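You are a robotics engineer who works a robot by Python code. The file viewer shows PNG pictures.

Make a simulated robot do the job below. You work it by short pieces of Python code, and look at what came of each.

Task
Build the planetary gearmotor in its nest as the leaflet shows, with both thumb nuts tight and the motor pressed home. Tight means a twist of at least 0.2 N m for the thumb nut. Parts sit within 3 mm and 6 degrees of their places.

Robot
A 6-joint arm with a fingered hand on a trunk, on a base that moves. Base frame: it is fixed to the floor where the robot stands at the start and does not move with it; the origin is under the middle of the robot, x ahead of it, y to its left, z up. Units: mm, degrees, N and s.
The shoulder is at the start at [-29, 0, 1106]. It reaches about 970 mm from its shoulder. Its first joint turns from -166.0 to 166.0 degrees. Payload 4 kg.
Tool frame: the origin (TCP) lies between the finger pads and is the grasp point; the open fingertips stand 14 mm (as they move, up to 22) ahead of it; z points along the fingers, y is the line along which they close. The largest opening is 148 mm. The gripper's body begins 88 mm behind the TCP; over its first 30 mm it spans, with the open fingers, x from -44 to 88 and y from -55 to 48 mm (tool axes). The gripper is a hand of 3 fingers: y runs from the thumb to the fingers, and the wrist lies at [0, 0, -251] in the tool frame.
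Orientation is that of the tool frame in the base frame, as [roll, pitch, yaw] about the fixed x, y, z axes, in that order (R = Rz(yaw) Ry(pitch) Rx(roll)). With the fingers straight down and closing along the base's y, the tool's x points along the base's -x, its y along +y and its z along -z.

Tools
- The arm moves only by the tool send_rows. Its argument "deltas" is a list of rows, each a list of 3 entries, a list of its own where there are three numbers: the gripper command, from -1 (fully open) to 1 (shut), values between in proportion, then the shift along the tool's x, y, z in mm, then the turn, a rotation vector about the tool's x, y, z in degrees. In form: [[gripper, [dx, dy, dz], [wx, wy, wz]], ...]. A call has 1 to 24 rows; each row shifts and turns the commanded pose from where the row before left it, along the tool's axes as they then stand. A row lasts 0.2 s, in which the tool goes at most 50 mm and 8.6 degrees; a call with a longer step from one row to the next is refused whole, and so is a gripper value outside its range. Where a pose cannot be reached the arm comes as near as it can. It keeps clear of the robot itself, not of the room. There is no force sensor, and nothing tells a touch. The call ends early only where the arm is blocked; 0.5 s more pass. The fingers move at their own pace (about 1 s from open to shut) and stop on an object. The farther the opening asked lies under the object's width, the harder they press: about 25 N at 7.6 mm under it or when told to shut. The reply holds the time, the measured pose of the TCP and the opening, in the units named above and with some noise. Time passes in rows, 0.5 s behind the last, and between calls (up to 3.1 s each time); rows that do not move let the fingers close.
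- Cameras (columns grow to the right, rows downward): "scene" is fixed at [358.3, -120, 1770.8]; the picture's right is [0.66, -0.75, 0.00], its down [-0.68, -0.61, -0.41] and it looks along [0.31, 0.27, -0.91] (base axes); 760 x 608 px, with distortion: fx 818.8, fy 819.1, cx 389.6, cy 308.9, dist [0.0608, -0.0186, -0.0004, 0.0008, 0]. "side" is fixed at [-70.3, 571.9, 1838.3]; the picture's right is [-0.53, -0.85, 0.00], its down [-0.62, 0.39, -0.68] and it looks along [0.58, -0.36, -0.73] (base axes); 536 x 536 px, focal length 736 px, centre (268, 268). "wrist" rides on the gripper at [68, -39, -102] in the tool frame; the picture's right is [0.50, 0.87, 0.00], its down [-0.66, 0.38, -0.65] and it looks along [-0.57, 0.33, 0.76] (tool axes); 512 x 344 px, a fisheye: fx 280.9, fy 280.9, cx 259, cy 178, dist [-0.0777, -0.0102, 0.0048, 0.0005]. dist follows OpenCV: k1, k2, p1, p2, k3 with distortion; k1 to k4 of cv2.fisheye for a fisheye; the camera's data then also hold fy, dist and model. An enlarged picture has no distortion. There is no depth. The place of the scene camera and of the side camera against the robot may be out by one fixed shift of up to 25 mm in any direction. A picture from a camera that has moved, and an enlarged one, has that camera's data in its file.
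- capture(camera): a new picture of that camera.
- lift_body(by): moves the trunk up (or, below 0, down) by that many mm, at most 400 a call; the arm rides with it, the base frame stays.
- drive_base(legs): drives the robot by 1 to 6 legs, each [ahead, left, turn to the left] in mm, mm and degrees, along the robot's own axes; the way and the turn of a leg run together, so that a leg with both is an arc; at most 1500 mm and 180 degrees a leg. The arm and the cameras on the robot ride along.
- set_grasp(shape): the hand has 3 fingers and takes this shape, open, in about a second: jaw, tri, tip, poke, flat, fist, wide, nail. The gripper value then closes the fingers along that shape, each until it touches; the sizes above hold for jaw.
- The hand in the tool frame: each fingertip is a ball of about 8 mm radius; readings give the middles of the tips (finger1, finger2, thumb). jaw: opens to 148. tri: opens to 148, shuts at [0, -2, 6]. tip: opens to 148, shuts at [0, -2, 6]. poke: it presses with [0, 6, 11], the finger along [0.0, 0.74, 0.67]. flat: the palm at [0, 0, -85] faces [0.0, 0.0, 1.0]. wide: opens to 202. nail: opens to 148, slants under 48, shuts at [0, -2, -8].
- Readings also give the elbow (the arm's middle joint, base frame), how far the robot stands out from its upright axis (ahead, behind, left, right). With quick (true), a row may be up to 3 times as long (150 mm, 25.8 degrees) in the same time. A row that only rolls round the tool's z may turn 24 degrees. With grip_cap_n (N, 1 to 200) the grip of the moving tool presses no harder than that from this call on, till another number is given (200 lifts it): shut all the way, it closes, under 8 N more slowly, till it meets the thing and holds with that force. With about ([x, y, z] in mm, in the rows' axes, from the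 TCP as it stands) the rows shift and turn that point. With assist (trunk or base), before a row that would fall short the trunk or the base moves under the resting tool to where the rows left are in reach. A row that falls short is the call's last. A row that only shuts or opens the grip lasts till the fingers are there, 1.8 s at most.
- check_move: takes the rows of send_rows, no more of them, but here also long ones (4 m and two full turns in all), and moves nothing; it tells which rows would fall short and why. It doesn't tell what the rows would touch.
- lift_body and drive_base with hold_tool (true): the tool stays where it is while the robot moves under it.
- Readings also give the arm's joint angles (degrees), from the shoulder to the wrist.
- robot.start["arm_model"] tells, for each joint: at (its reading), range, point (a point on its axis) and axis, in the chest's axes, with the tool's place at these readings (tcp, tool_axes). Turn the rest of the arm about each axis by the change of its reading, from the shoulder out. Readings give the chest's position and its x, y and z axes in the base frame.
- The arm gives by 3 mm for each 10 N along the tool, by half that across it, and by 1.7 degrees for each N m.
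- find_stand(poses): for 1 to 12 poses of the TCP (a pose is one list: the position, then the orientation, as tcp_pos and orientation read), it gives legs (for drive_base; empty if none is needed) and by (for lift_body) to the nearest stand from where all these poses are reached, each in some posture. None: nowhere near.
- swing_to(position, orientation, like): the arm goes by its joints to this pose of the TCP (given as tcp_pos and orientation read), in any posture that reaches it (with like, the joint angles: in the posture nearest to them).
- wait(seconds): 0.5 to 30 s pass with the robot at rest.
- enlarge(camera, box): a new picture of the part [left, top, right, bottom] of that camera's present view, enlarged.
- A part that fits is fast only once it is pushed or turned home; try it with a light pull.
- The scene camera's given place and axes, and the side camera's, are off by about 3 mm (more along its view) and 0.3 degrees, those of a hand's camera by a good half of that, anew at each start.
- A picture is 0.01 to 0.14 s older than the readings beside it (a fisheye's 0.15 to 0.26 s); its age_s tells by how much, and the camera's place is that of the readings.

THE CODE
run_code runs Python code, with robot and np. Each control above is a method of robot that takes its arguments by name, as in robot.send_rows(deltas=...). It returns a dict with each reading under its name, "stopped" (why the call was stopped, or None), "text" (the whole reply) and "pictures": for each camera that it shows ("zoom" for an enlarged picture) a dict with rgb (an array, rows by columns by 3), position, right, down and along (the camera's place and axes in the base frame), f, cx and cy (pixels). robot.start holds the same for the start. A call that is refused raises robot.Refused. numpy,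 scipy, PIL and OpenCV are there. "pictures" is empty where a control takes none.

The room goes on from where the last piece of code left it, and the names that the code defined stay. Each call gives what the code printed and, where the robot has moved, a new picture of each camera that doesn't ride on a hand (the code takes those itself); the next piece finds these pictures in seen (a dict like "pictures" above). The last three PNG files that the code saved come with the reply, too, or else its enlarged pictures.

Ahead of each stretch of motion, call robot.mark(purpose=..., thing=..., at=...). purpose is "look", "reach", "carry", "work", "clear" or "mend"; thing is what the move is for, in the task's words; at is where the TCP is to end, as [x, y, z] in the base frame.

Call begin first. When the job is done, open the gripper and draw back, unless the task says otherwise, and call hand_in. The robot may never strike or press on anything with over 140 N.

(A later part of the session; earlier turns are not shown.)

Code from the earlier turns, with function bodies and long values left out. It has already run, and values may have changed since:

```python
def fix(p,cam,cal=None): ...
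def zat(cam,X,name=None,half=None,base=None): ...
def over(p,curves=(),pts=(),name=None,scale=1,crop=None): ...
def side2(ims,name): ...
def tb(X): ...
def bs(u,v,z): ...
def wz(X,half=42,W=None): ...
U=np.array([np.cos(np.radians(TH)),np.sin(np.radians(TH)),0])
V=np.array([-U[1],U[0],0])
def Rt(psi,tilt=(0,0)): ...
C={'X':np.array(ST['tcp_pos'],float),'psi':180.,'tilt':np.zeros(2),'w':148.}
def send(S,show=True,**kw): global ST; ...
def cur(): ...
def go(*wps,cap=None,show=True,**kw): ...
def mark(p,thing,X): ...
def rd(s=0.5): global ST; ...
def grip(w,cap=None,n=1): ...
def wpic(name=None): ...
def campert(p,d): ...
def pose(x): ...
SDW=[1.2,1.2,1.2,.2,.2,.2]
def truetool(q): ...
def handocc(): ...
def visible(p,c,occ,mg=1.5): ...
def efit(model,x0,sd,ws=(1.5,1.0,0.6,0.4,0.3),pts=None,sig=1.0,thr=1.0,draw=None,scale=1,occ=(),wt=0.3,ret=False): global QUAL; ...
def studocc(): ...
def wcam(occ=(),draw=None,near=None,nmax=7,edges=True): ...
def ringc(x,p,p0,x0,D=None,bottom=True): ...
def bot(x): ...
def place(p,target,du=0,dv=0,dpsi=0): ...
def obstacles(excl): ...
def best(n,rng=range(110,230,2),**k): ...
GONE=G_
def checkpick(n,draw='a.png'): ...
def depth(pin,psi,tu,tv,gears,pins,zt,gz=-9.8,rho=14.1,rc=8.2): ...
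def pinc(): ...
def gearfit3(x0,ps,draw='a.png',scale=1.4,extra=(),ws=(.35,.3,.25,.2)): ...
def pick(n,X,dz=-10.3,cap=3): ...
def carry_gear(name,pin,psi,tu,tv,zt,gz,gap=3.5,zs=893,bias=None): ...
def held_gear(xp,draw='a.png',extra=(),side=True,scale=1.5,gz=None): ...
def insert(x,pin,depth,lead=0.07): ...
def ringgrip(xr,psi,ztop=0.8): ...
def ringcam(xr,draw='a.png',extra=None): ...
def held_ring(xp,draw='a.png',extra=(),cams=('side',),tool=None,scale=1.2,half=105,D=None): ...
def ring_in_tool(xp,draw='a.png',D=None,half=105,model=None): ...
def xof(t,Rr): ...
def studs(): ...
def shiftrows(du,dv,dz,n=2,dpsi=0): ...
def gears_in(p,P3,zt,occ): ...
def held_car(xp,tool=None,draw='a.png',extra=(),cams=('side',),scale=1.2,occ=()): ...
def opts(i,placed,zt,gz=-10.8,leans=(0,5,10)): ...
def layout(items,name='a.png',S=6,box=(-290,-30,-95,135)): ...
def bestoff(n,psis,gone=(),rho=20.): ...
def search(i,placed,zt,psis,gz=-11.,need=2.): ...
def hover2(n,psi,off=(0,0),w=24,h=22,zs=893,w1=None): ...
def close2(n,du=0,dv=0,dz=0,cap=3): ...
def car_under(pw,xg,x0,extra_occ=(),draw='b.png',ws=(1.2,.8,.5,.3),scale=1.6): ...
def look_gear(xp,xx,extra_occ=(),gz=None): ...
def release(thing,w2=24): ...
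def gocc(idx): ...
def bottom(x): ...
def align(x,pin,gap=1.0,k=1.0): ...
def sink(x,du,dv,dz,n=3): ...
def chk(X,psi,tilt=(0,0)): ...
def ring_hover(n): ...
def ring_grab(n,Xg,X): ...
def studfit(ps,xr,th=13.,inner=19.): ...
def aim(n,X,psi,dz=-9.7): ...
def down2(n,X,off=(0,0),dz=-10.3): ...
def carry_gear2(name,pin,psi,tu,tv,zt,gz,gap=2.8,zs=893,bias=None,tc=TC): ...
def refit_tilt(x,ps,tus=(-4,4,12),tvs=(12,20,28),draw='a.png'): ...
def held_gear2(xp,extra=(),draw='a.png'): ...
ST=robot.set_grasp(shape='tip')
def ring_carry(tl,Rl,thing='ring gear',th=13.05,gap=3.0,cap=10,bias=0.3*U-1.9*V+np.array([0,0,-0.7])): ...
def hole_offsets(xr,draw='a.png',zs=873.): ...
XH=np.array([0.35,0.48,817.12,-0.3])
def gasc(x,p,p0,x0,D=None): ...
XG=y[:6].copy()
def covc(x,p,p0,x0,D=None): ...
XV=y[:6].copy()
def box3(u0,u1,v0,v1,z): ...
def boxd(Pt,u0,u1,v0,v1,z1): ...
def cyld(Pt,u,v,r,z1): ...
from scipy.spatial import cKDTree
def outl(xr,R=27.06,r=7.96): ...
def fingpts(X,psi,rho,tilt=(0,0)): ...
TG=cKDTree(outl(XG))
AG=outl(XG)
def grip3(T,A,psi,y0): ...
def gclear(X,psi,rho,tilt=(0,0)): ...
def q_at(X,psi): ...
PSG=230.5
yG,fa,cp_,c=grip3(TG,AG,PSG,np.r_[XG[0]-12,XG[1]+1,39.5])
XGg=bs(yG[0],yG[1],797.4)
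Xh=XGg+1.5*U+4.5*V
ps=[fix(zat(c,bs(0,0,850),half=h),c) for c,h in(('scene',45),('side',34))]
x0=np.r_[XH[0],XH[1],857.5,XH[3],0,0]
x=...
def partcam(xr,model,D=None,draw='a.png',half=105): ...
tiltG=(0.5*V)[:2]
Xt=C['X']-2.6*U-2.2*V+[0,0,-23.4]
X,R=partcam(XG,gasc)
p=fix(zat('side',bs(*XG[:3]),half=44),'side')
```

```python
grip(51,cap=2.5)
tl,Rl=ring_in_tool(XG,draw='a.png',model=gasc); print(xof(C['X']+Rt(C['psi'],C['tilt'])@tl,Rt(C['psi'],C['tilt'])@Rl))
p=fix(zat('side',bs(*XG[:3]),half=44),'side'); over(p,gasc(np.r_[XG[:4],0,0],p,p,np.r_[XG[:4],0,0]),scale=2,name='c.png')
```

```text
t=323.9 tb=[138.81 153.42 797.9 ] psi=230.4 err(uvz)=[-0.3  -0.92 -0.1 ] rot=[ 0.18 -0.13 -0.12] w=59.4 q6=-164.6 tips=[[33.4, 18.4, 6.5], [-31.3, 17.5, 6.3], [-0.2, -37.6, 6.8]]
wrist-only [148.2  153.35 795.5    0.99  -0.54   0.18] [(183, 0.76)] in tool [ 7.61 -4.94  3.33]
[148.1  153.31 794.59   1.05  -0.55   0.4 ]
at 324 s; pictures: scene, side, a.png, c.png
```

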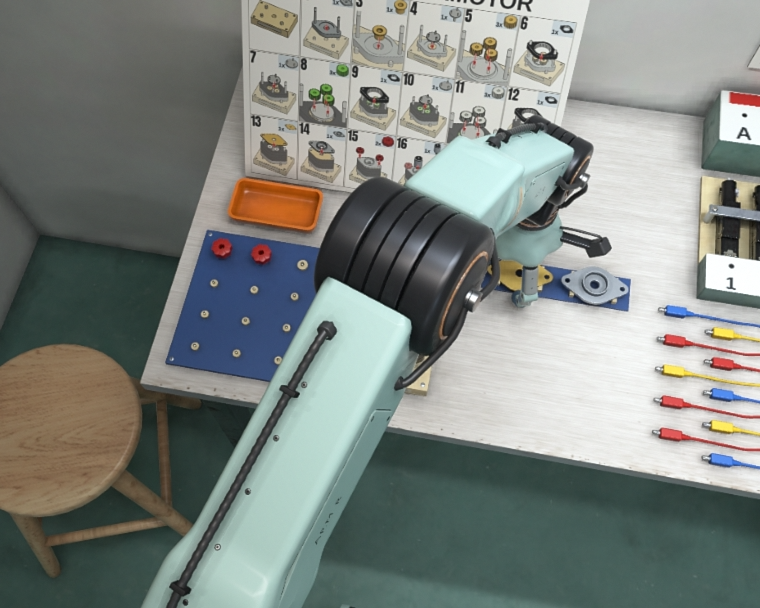

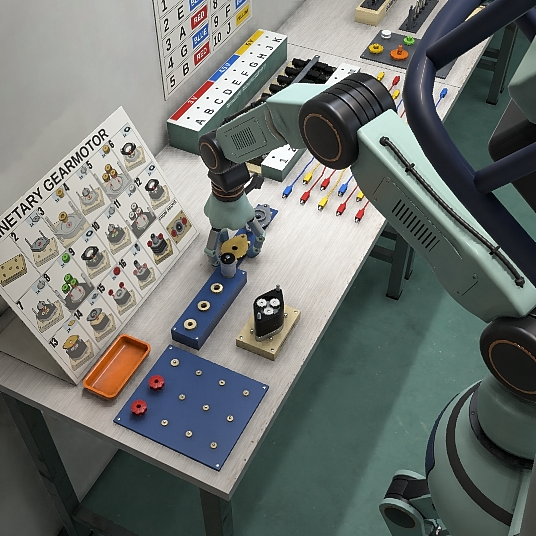

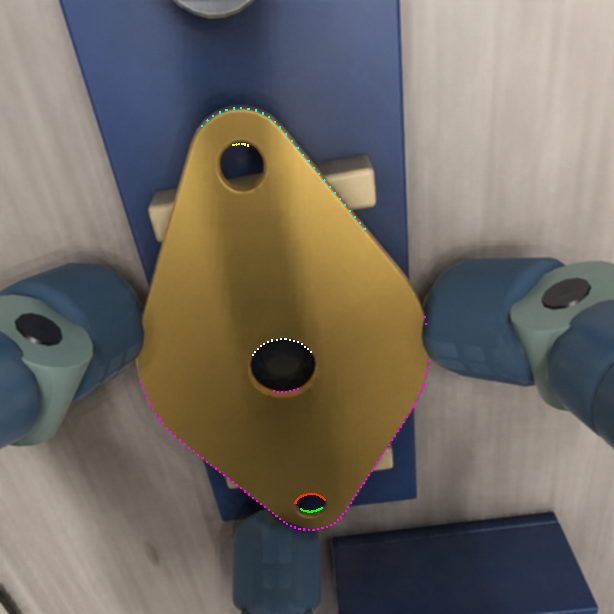

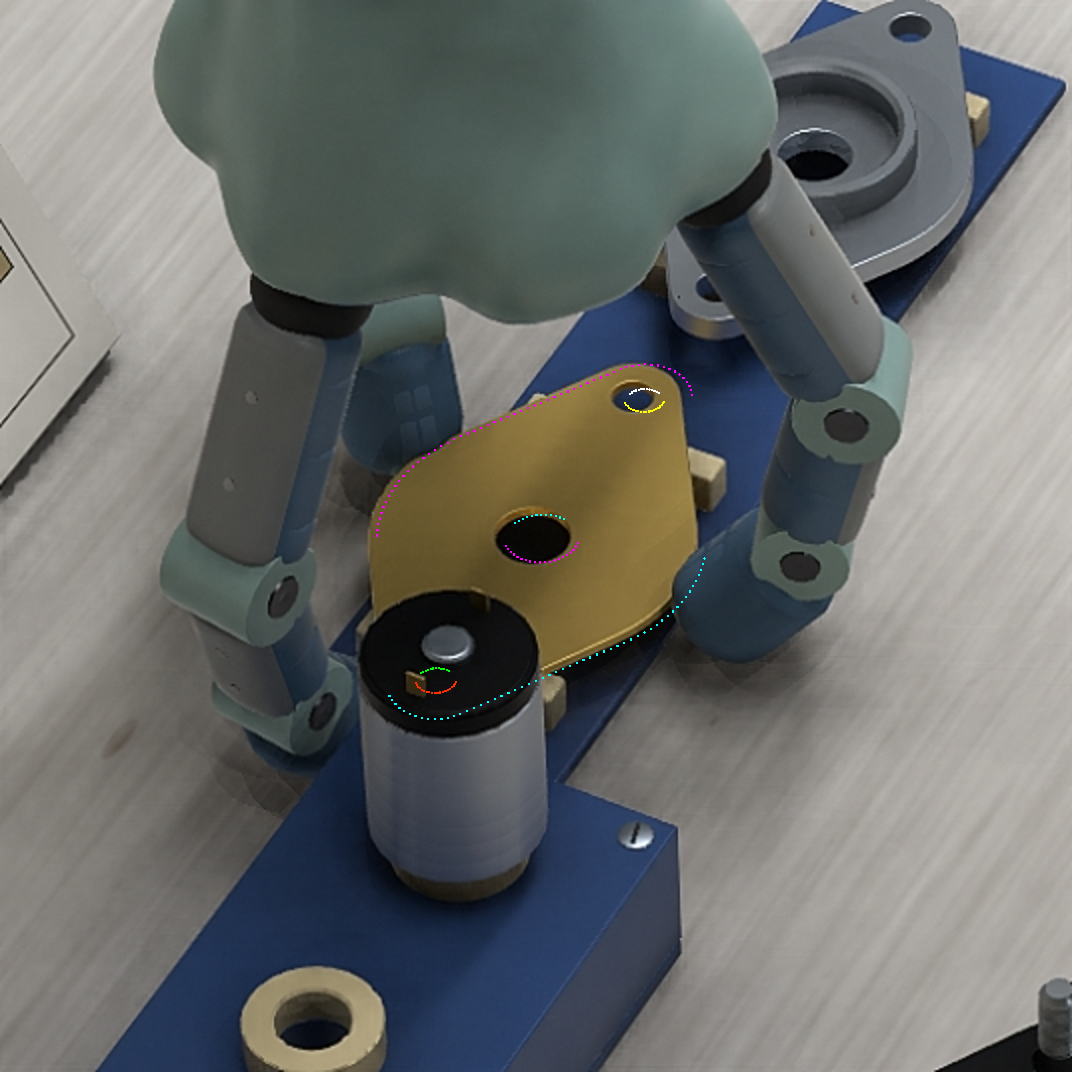

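```python
def carry_to(tl,Rl,thing,th,gap=3.0,bias=0.0*U-2.2*V+np.array([0,0,-0.8]),ztr=902):
    Rn=Rt(C['psi'],C['tilt']); xo=xof(C['X'],Rn@Rl); psi=C['psi']+XH[3]-xo[3]; tilt=C['tilt']-(xo[4]*U+xo[5]*V)[:2]*0.7; Rn=Rt(psi,tilt)
    tg=bs(XH[0],XH[1],873.2+gap+th)-Rn@tl-bias
    return tg,psi,tilt
tg,psi,tilt=carry_to(tl,Rl,'gasket',1.54)
mark('carry','gasket',tg-[0,0,19]); tl0=tl.copy()
go({'dz':14,'v':6},show=False)
xp=xof(C['X']+Rt(C['psi'],C['tilt'])@tl,Rt(C['psi'],C['tilt'])@Rl)
tl,Rl=ring_in_tool(xp,draw='a.png',model=gasc); print(ST['width'],xof(C['X']+Rt(C['psi'],C['tilt'])@tl,Rt(C['psi'],C['tilt'])@Rl))
if np.linalg.norm(tl-tl0)<1.0 and QUAL[0][1]>0.55:
    tg,psi,tilt=carry_to(tl,Rl,'gasket',1.54)
    go({'z':902,'v':30,'r':30},{'X':np.r_[tg[:2],902],'psi':psi,'tilt':tilt,'v':36,'r':10},{'X':tg,'v':7},show=False); rd(0.6)
    xp=xof(C['X']+Rt(C['psi'],C['tilt'])@tl,Rt(C['psi'],C['tilt'])@Rl)
    tl,Rl=ring_in_tool(xp,draw='a.png',model=gasc); print(xof(C['X']+Rt(C['psi'],C['tilt'])@tl,Rt(C['psi'],C['tilt'])@Rl))
```

```text
wrist-only [148.77 152.18 808.85   1.26   0.34  -0.09] [(190, 0.77)] in tool [ 8.09 -5.46  3.21]
59.4 [148.8  153.41 808.7    1.31   0.36   0.27]
t=328.5 tb=[ -9.14   3.49 883.  ] psi=228.9 err(uvz)=[ 0.19 -0.41  1.2 ] rot=[-0.11 -0.13 -0.01] w=59.6 q6=-151.9 tips=[[33.4, 18.4, 6.5], [-31.0, 19.2, 6.1], [-0.2, -37.6, 6.8]]
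wrist-only [  0.15   1.66 880.02   0.15   0.17   1.12] [(190, 0.92)] in tool [ 8.05 -5.56  3.17]
[  0.38   2.78 878.59   0.18   0.1    1.31]
at 329 s; pictures: scene, side, a.png
```

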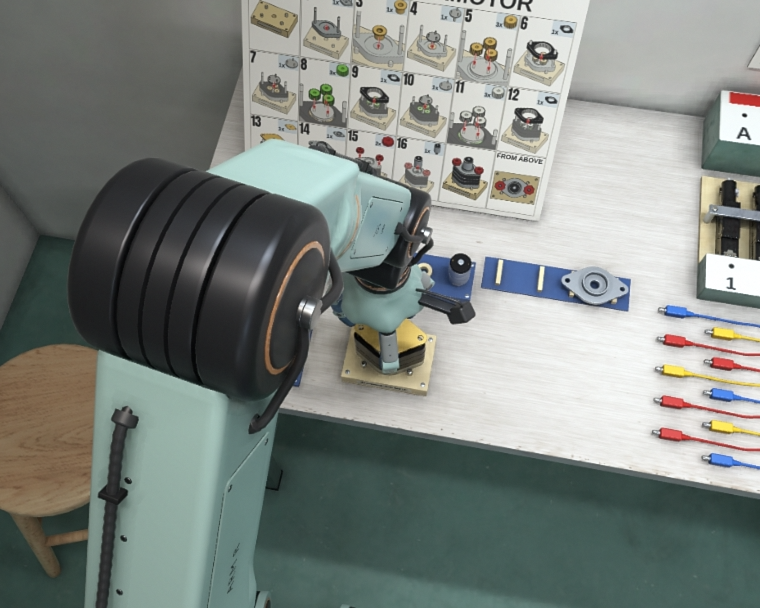

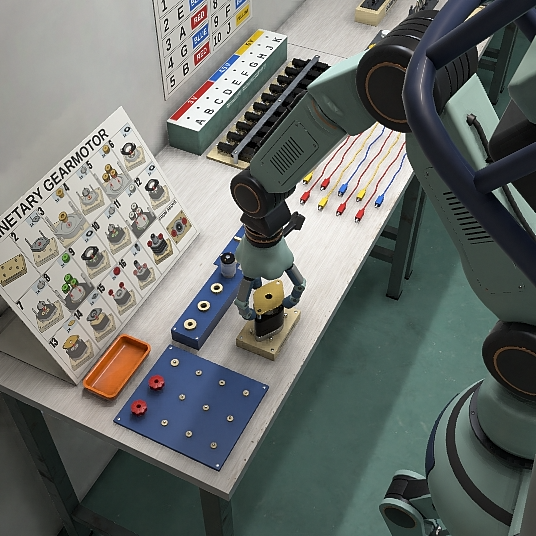

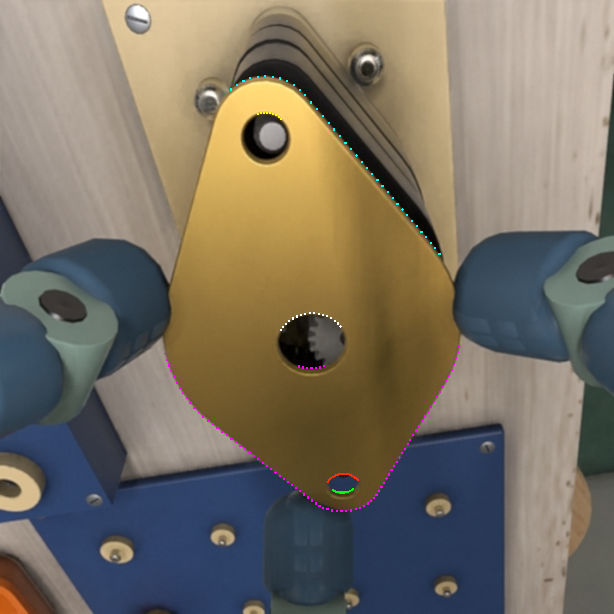

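```python
def held_part(xp,model,th,draw='a.png',extra=(),cams=('side','scene'),scale=1.0,half=105,D=None,occ2=()):
    W,dW,qb=wcam(occ=[('dia',np.r_[xp[:4]],xp[2],3.)]+[('dia',np.r_[XH[:4]],z,3.) for z in(857,845,832)]+list(occ2)); X,R=truetool(qb); x0=np.r_[xp,np.zeros(6-len(xp))].astype(float)
    pw=campert(fix(wz(bs(*x0[:3]),half,W),'wrist'),dW); ps=[pw]+[fix(zat(c,bs(*x0[:3])-[0,0,4],half=36 if c=='side' else 48),c) for c in cams]
    O=handocc()+(studocc() if np.hypot(*x0[:2])<80 else [])
    x=efit(lambda x:[(p,model(x,p,p,x0,D)) for p in ps],x0,[2,2,2,2,2,2],ws=(2.5,1.8,1.2,.8,.5,.3),occ=O)
    tl=R.T@(bs(*x[:3])-X); print('part',x,QUAL,'in tool',tl)
    xf=efit(lambda x:[(p,model(x,p,p,x0,D)) for p in ps[1:]],x,[2,2,2,2,1,1],ws=(.8,.5,.3),occ=O); print('fixed only',xf,QUAL)
    for s in(-1,1): print('hole',s,tb(pose(x)([s*36,0,0])))
    side2([over(p,[c[v] for c in model(x,p,p,x0,D) for v in[visible(p,c,O,-1)] if v.any()]+list(extra),scale=scale) for p in ps],draw)
    return x,tl,ps
xg,tl_,ps=held_part(np.r_[0.2,0.6,879,0.1,0.1,1.1],gasc,1.54,extra=studs())
```

```text
cam [-0.49 -1.52 -1.52  0.02  0.03 -0.15] res [ 0.1  2.8  0.  11.1  0.4]
true TCP [ -8.53   1.73 881.72] minus command [ 0.79 -2.17 -0.09] rot [ 0.05 -0.17 -0.18]
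part [  1.4    0.69 878.84   0.13  -0.19   0.91] [(190, 0.84), (151, 0.71), (91, 0.93)] in tool [ 8.15 -5.78  2.85]
fixed only [  1.46   0.83 878.62  -0.03  -0.08   0.72] [(151, 0.83), (90, 0.96)]
hole -1 [-34.6    0.61 879.42]
hole 1 [ 37.39   0.77 878.27]
at 329 s; pictures: a.png
```

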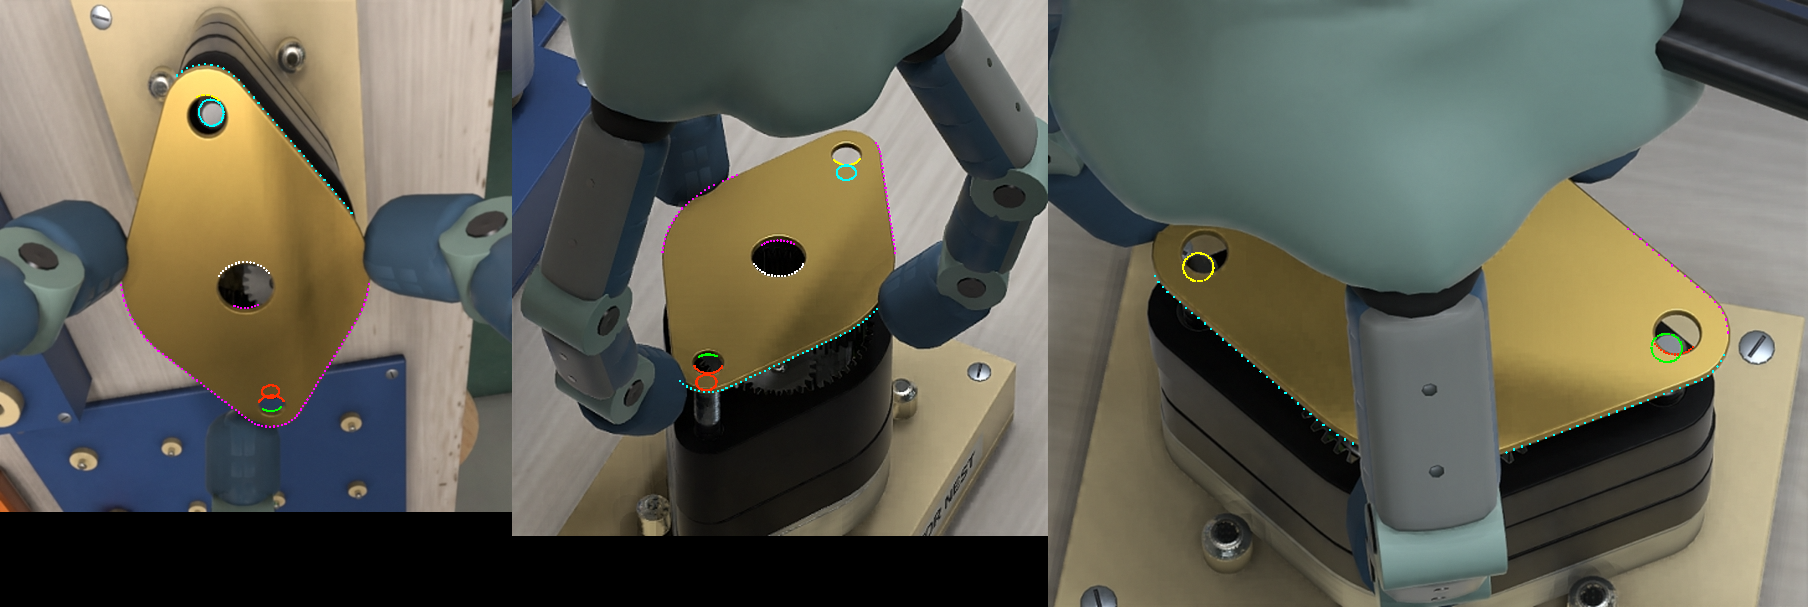

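```python
wp=place([1.42,0.75,878.8],[0.35,0.48,876.3],0.1,-0.7,-0.35)
go(dict(wp,v=2,r=0.5),show=False); rd(0.5)
xg,tl_,ps=held_part(np.r_[0.35,0.5,876.3,-0.3,0,0.1],gasc,1.54,extra=studs())
```

```text
t=329.9 tb=[-10.84   3.   878.2 ] psi=228.4 err(uvz)=[-0.43 -0.69 -0.98] rot=[-0.04  0.02 -0.16] w=59.6 q6=-150.1 tips=[[33.4, 18.4, 6.5], [-31.0, 19.2, 6.1], [-0.2, -37.6, 6.8]]
cam [ 0.26 -1.13 -0.95  0.09  0.06 -0.06] res [ 1.   0.6  1.6  0.3 22.7  0.6  0.5]
true TCP [-10.12   1.47 877.35] minus command [ 0.29 -2.22 -1.83] rot [-0.    0.19 -0.32]
part [ -0.24   0.43 874.56  -0.29  -0.57   0.44] [(187, 0.68), (143, 0.8), (88, 0.93)] in tool [ 8.05 -5.81  2.82]
fixed only [ -0.15   0.56 874.5   -0.38  -0.07   0.11] [(142, 0.99), (87, 0.9)]
hole -1 [-36.24   0.61 874.83]
hole 1 [ 35.76   0.24 874.28]
at 330 s; pictures: scene, side, a.png
```

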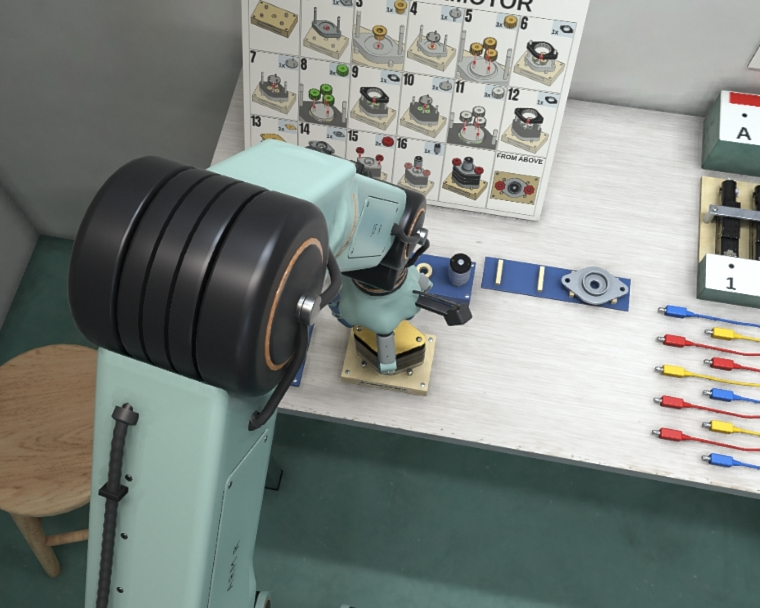

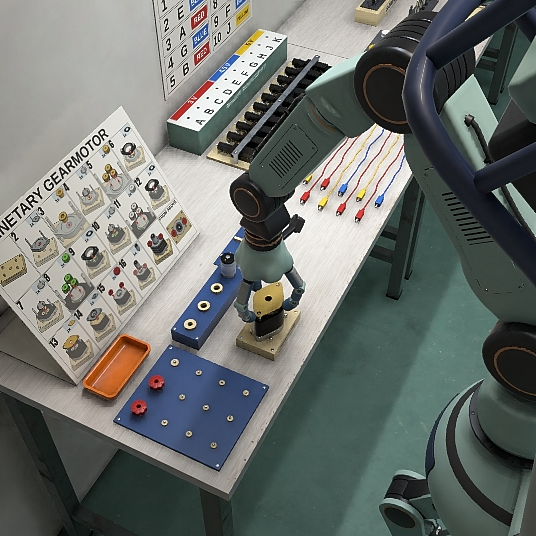

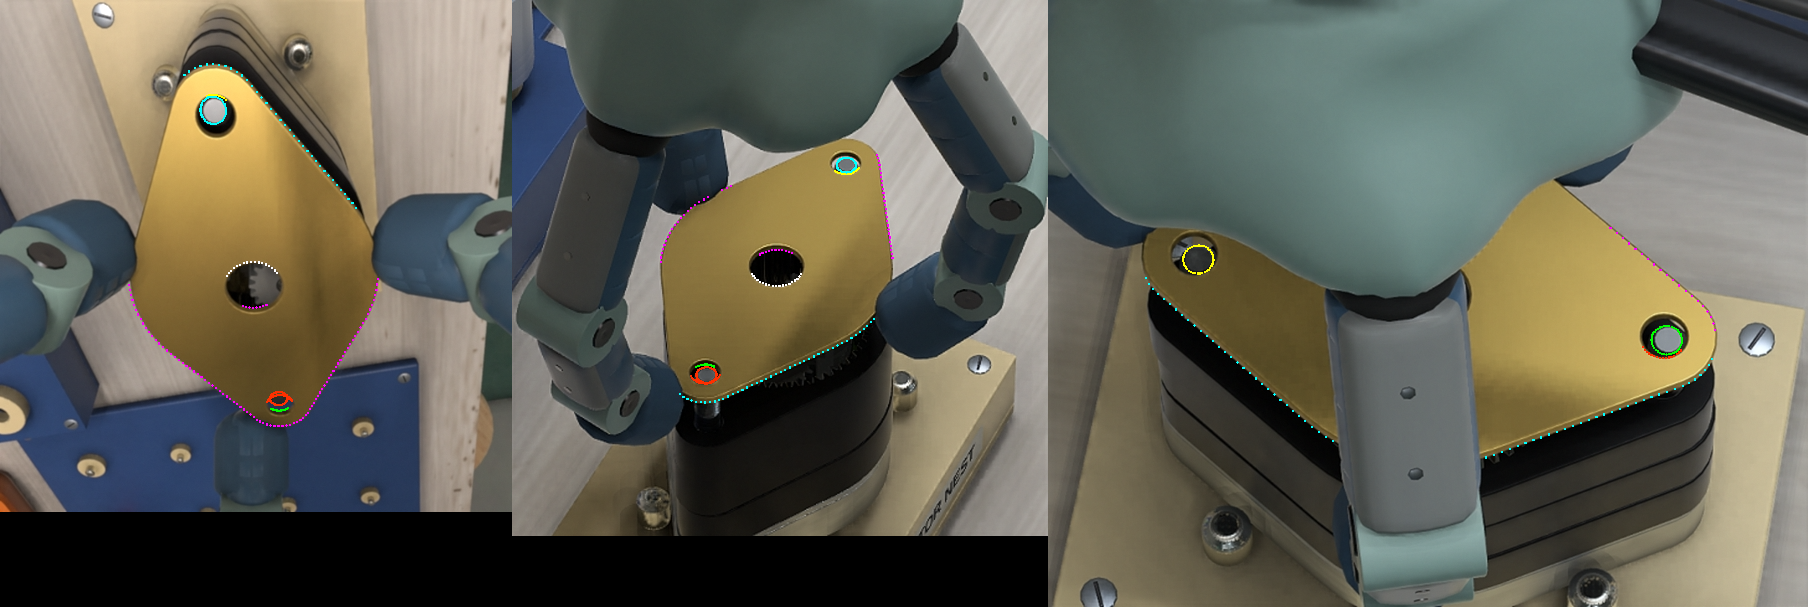

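```python
Xt=C['X']+0.4*U+[0,0,-10.7]
go({'X':C['X']+0.4*U+[0,0,-1.5],'v':1.5,'r':0.3},{'X':Xt,'v':3},show=False); rd(0.5)
xg,tl_,ps=held_part(np.r_[0.3,0.5,863.8,-0.3,0,0.1],gasc,1.54,extra=studs())
```

```text
t=331.9 tb=[ -9.55   3.97 867.8 ] psi=228.3 err(uvz)=[ 0.46  0.28 -0.68] rot=[-0.04  0.02 -0.26] w=59.9 q6=-150.4 tips=[[33.4, 18.4, 6.5], [-31.0, 19.2, 6.1], [0.3, -36.7, 4.4]]
cam [-0.99  0.13 -1.57  0.01  0.14 -0.12] res [ 1.1  0.6  0.1  0.2 15.5  3.3]
true TCP [ -8.87   2.82 867.33] minus command [ 1.14 -0.87 -1.14] rot [-0.2   0.08 -0.38]
part [  0.74   1.24 864.63  -0.69  -0.05  -0.14] [(166, 0.85), (128, 0.93), (83, 1.0)] in tool [ 8.19 -5.24  2.77]
fixed only [  0.79   1.25 864.58  -0.76  -0.04  -0.22] [(128, 0.91), (83, 0.99)]
hole -1 [-35.26   1.68 864.53]
hole 1 [ 36.73   0.81 864.72]
at 332 s; pictures: scene, side, a.png
```

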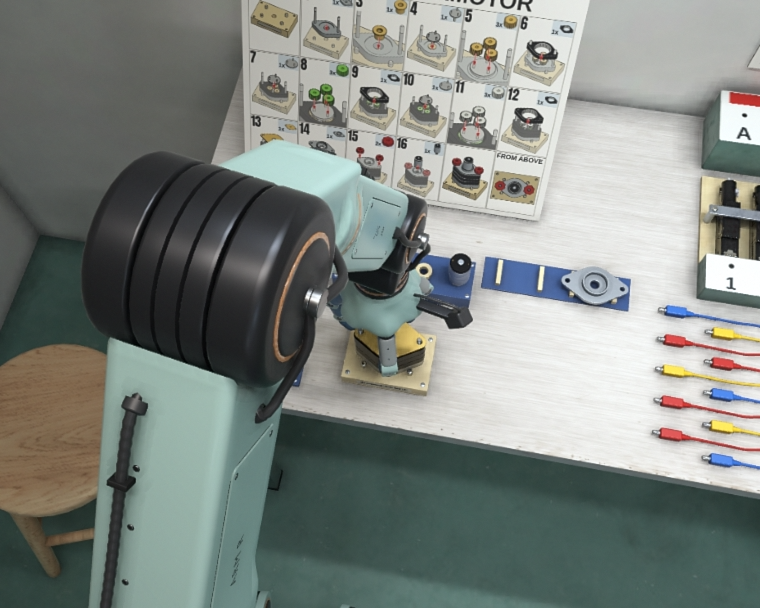

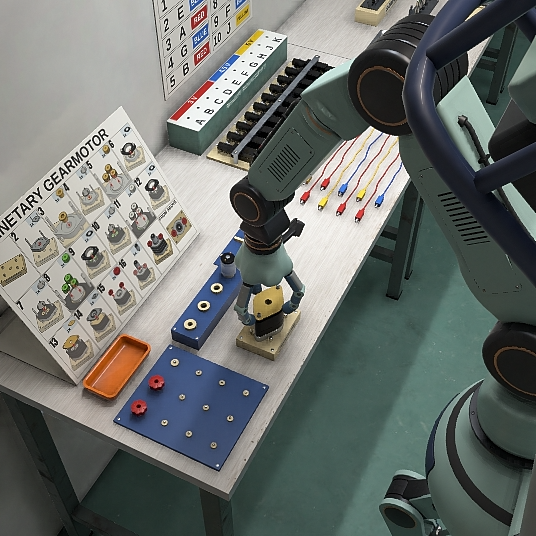

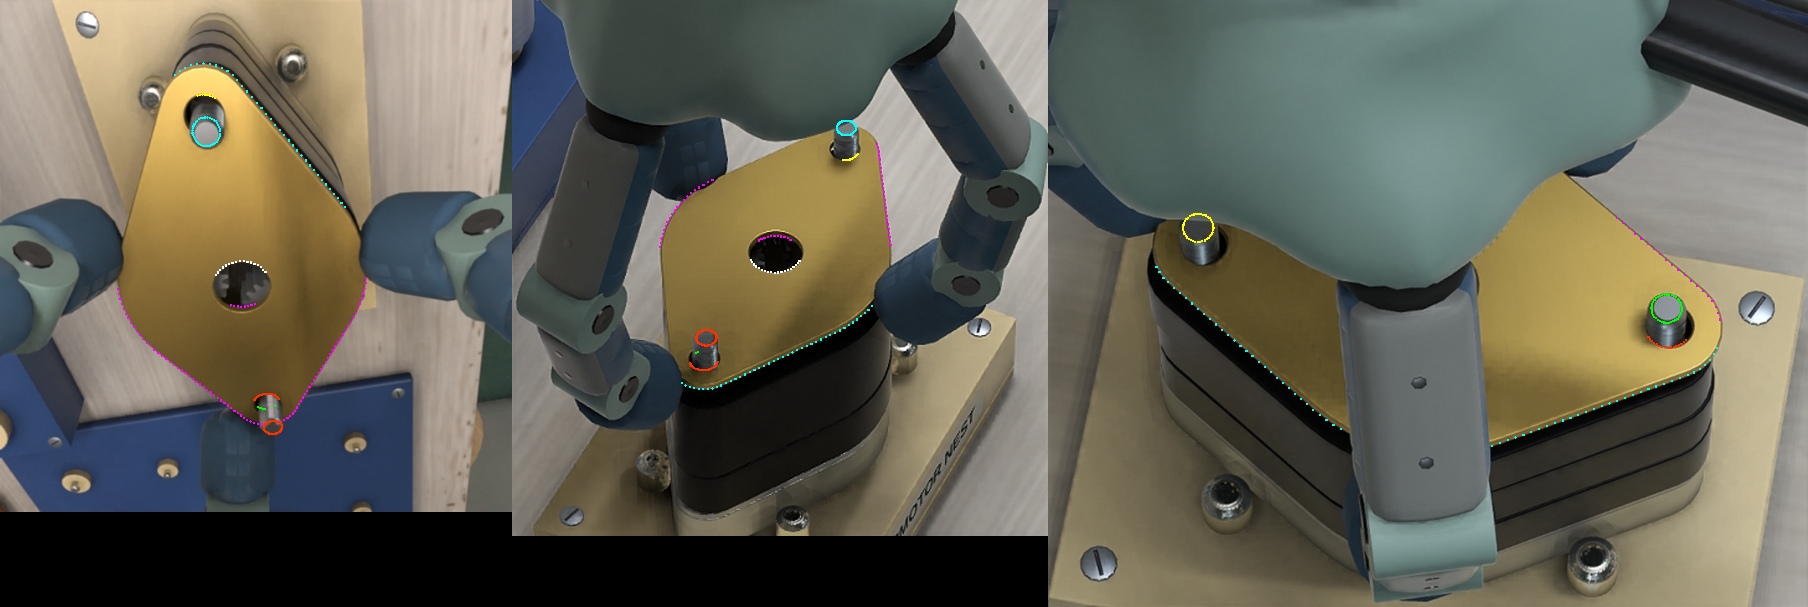

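```python
send(shiftrows(-0.4,-0.85,-1.2,n=2,dpsi=0.25),show=False); rd(0.5)
xg,tl_,ps=held_part(np.r_[0.35,0.5,863.3,-0.3,0,0.],gasc,1.54,extra=studs())
```

```text
t=332.9 tb=[-10.31   1.75 868.1 ] psi=228.8 err(uvz)=[ 0.1  -1.09  0.82] rot=[-0.12  0.23 -0.01] w=59.9 q6=-150.8 tips=[[33.4, 18.4, 6.5], [-31.0, 19.2, 6.1], [0.3, -36.7, 4.4]]
cam [-0.19 -0.96 -0.79 -0.01  0.11 -0.08] res [ 0.7  0.6  0.7  0.2 20.3  3.8]
true TCP [ -9.74   1.73 866.19] minus command [ 0.67 -1.11 -1.09] rot [-0.2   0.06 -0.15]
part [  0.03   0.42 863.4   -0.05   0.03   0.2 ] [(164, 0.81), (127, 0.93), (83, 0.84)] in tool [ 8.17 -5.47  2.86]
fixed only [  0.26   0.47 863.2   -0.     0.14   0.01] [(127, 0.95), (83, 0.94)]
hole -1 [-35.97   0.44 863.52]
hole 1 [ 36.03   0.39 863.27]
at 333 s; pictures: scene, side, a.png
```

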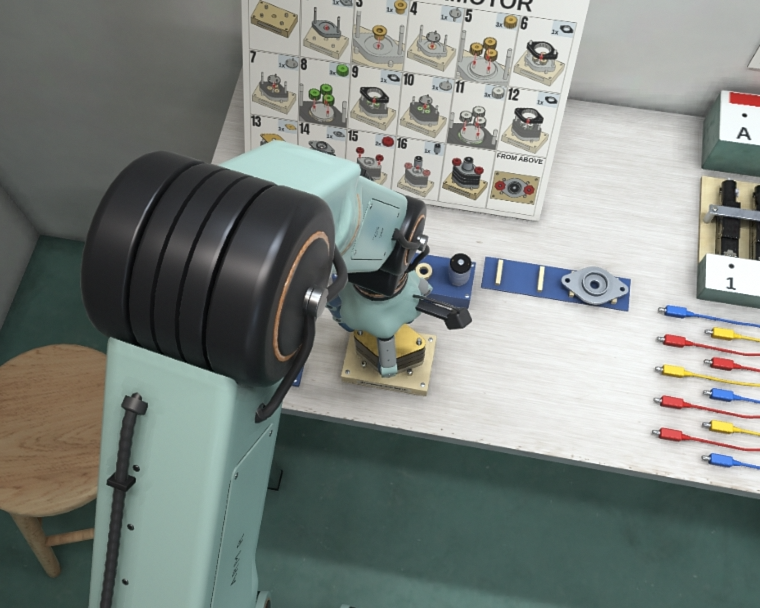

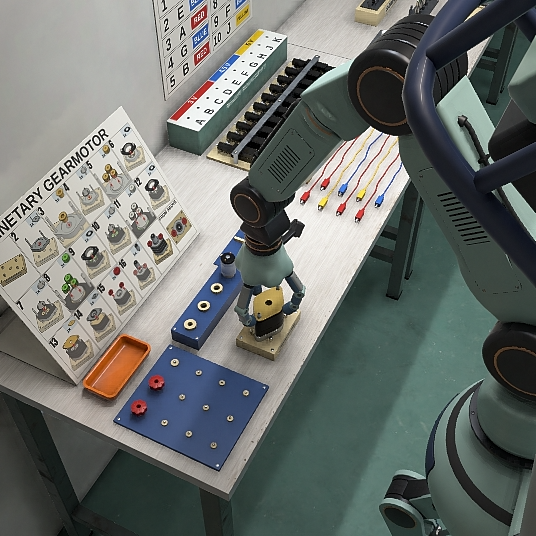

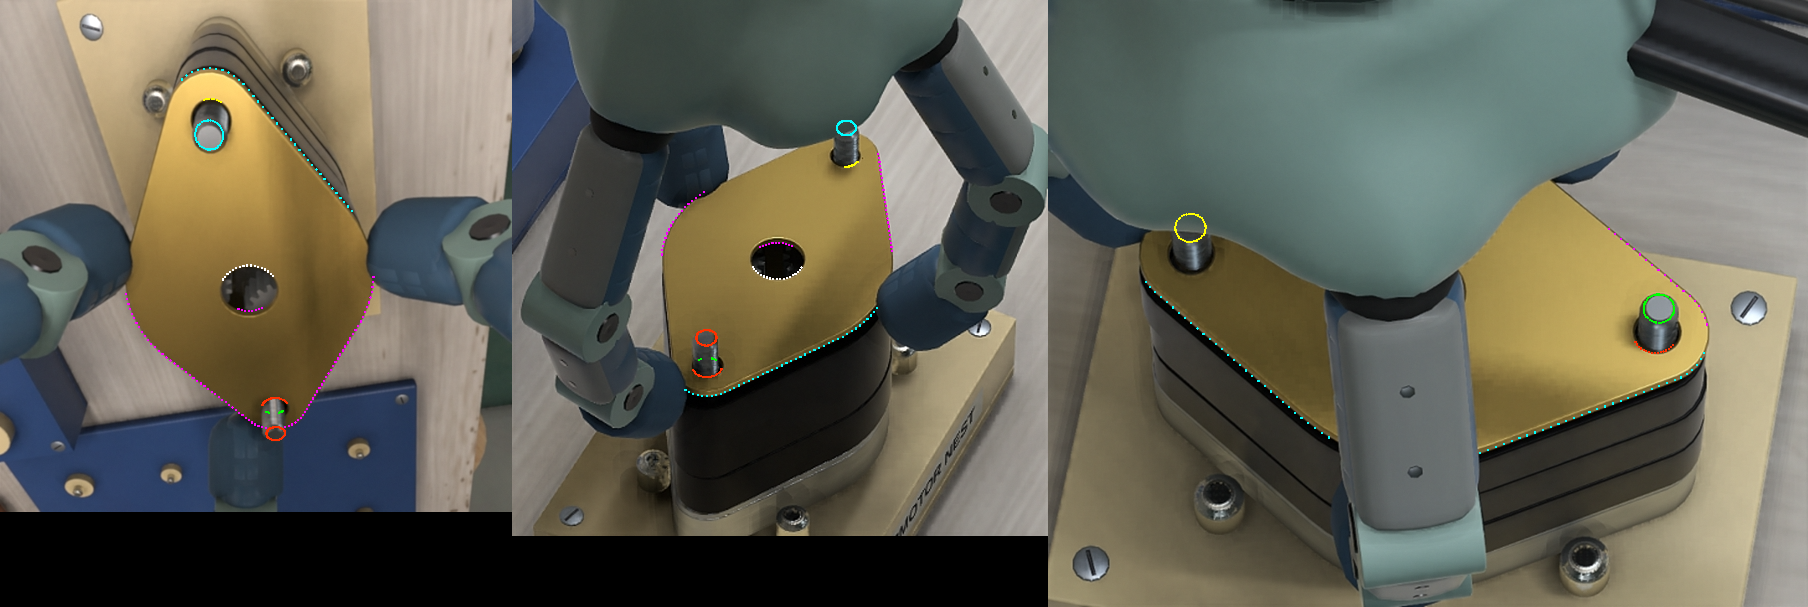

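```python
send(shiftrows(0.1,0.0,-4.1,n=3,dpsi=-0.1),show=False); rd(0.5)
xg,tl_,ps=held_part(np.r_[0.35,0.5,859.5,-0.2,0,0.],gasc,1.54,extra=studs())
```

```text
t=334.3 tb=[-10.84   2.42 863.  ] psi=228.8 err(uvz)=[-0.53 -0.42 -0.18] rot=[-0.05  0.16  0.09] w=59.8 q6=-150.6 tips=[[33.4, 18.4, 6.5], [-31.0, 19.2, 6.1], [0.4, -36.0, 5.2]]
cam [-0.65 -1.79 -0.48 -0.03  0.12 -0.03] res [ 0.7  0.5  0.6  0.2 17.   3.3]
true TCP [-10.4    1.61 862.74] minus command [-0.09 -1.23 -0.44] rot [-0.18  0.08 -0.04]
part [ -0.45   0.52 862.74   0.1    4.57  -0.09] [(164, 0.71), (115, 0.95), (80, 0.89)] in tool [ 8.19 -5.75  0.06]
fixed only [ -0.37   0.51 862.7    0.07   4.37  -0.26] [(115, 0.98), (80, 0.94)]
hole -1 [-36.45   0.46 862.68]
hole 1 [ 35.55   0.58 862.8 ]
at 334 s; pictures: scene, side, a.png
```

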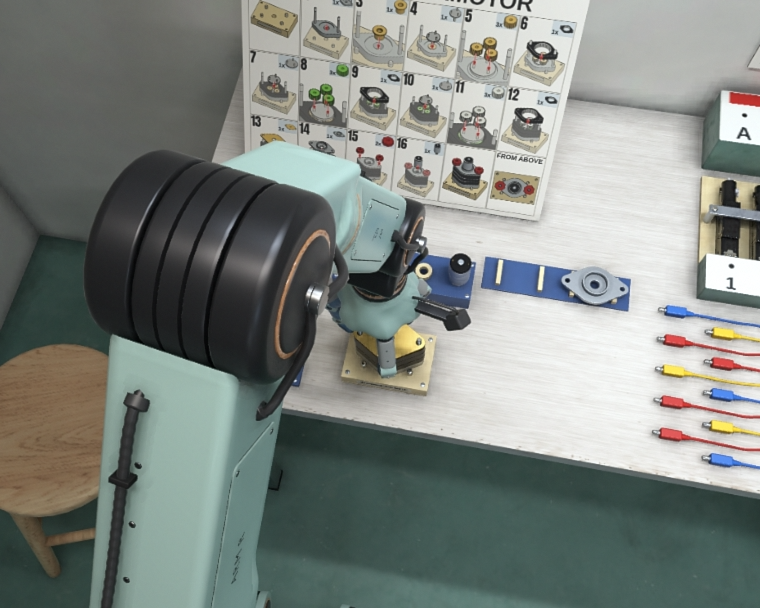

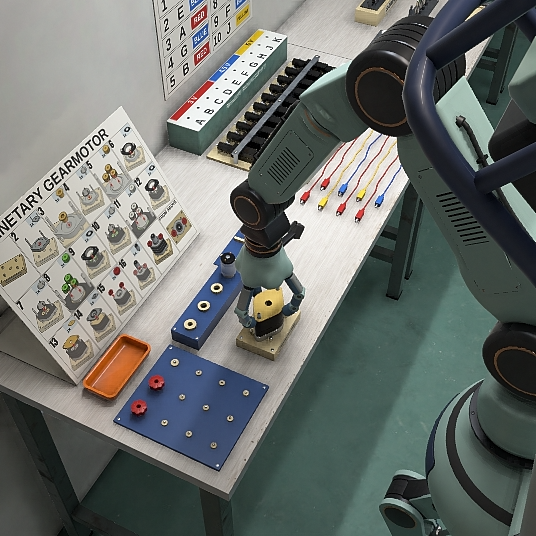

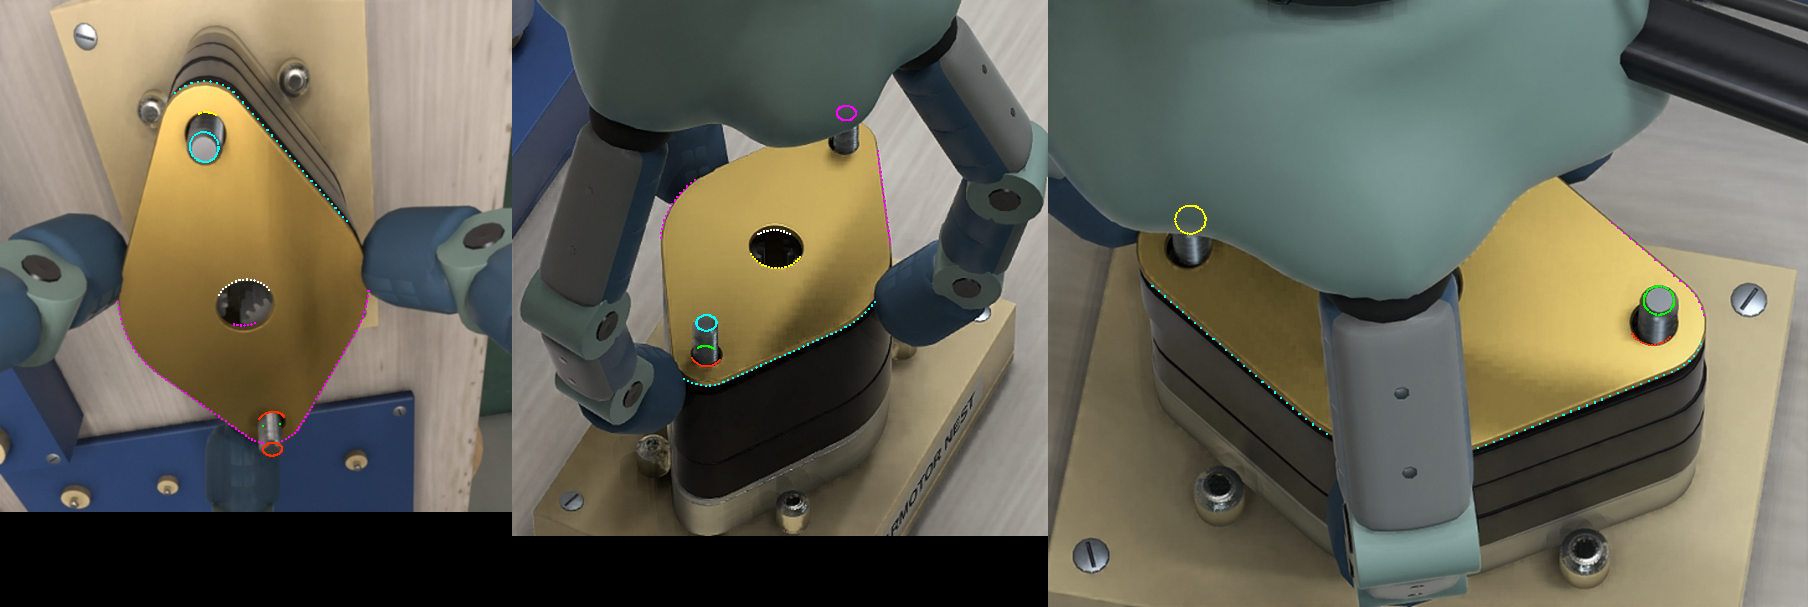

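```python
mark('mend','gasket',C['X']+0.9*U-[0,0,1.5])
send(shiftrows(0.85,0.0,-0.5,n=2,dpsi=-0.3),show=False); rd(0.5)
xg,tl_,ps=held_part(np.r_[0.3,0.5,862.,-0.1,4.4,0.],gasc,1.54,extra=studs())
```

```text
t=335.5 tb=[-10.39   2.97 863.  ] psi=228.3 err(uvz)=[-0.93  0.13  0.32] rot=[ 0.03  0.1  -0.11] w=59.7 q6=-150.2 tips=[[32.7, 19.5, 5.5], [-31.0, 19.2, 6.1], [0.4, -36.0, 5.2]]
cam [-0.35 -1.16 -1.78 -0.07  0.12 -0.15] res [ 0.4  0.2  0.4  0.3 19.7  2.7]
true TCP [ -9.44   2.15 861.61] minus command [ 0.02 -0.69 -1.06] rot [-0.19  0.07 -0.27]
part [  0.42   0.92 861.38  -0.74   4.86   0.09] [(167, 0.71), (119, 0.94), (79, 0.97)] in tool [ 8.16 -5.67  0.29]
fixed only [  0.43   0.9  861.37  -0.64   4.64   0.23] [(122, 0.94), (79, 0.97)]
hole -1 [-35.58   1.38 861.48]
hole 1 [ 36.42   0.46 861.29]
at 336 s; pictures: scene, side, a.png
```

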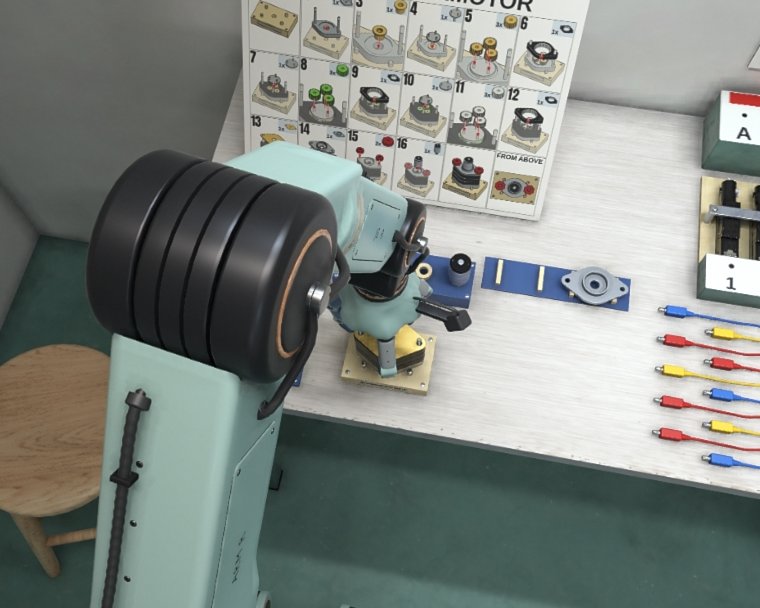

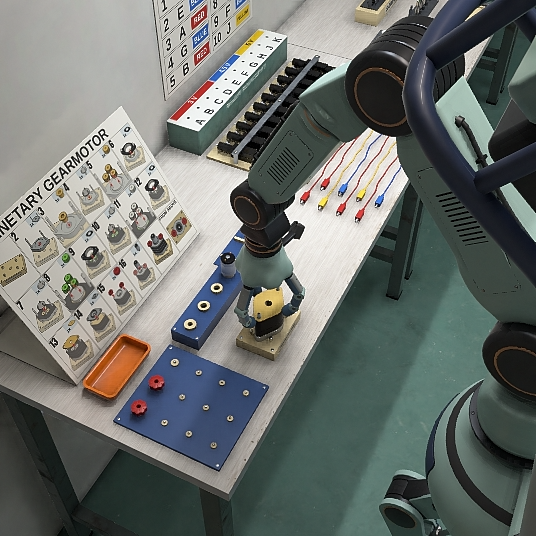

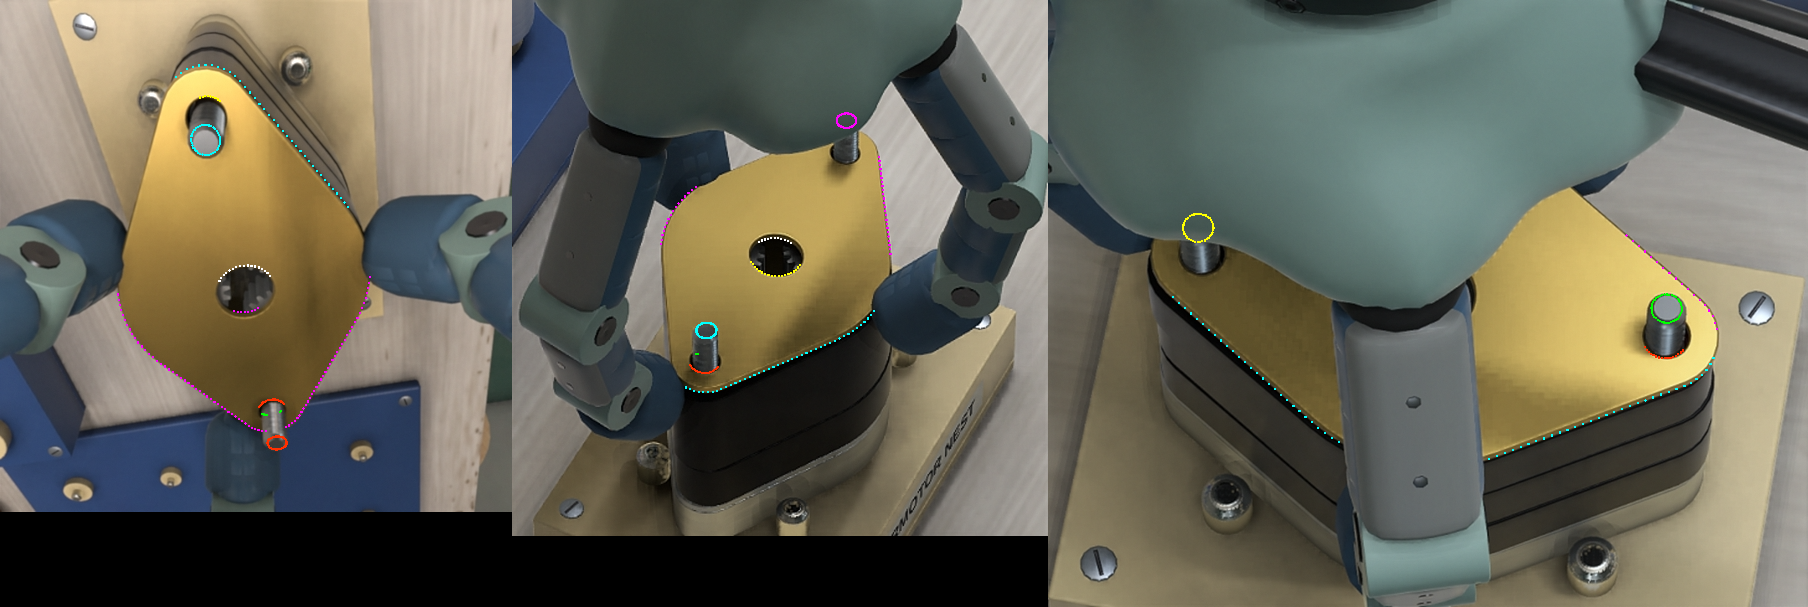

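```python
AV=outl(XV); TV=cKDTree(AV); PSV=180.
yV,fa,cp_,c=grip3(TV,AV,PSV,np.r_[XV[0]+12,XV[1],39.5]); XVg=bs(yV[0],yV[1],XV[2]-2.5+4.3); print(yV,fa,tb(XVg))
mark('clear','gasket',np.r_[C['X'][:2],900])
s=cur(); r1=s.copy(); r1[2]-=0.9; r1[:3]-=0.3*V; r2=r1.copy(); r2[6]=69
send([r1,r2],show=False)
mark('reach','cover',XVg)
Xh=XVg-1.5*U+2.0*V
go({'z':902,'v':20,'r':16},{'X':np.r_[Xh[:2],896],'psi':PSV,'tilt':np.array([0,0.]),'w':72,'v':45,'r':50},{'X':Xh+[0,0,24],'v':20},show=False); rd(0.5)
GONE.add('gasket') if hasattr(GONE,'add') else GONE.append('gasket')
ps=[fix(zat(c,bs(0,0,850),half=h),c) for c,h in(('side',34),)]
x0=np.r_[XH[0],XH[1],858.9,XH[3],0,0]
x=efit(lambda x:[(p,gasc(x,p,p,x0)) for p in ps],x0,[.5,.5,2,2,2,2],ws=(1.5,1,.6,.4,.3),occ=studocc()+handocc(),draw='b.png',scale=2); print('gasket',x,QUAL)
X,R=partcam(XV,covc)
```

```text
[261.74 150.25  39.56] [-17.89  18.35  -0.39] [261.74 150.25 798.69]
t=340.5 tb=[260.76 151.65 823.6 ] psi=180.0 err(uvz)=[ 0.51 -0.6   0.91] rot=[ 0.1   0.1  -0.02] w=69.7 q6=-123.3 tips=[[37.4, 21.5, 6.5], [-38.3, 21.5, 6.1], [0.0, -42.4, 5.6]]
gasket [  0.18   0.73 859.06  -0.16  -0.04  -0.2 ] [(201, 0.97)]
cam [-0.5   0.09 -1.57  0.12 -0.13 -0.17] [(329, 0.57)]
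true TCP [259.84 149.96 820.96] minus command [-0.41 -2.28 -1.73] rot [ 0.2   0.   -0.17]
at 341 s; pictures: scene, side, b.png, a.png
```

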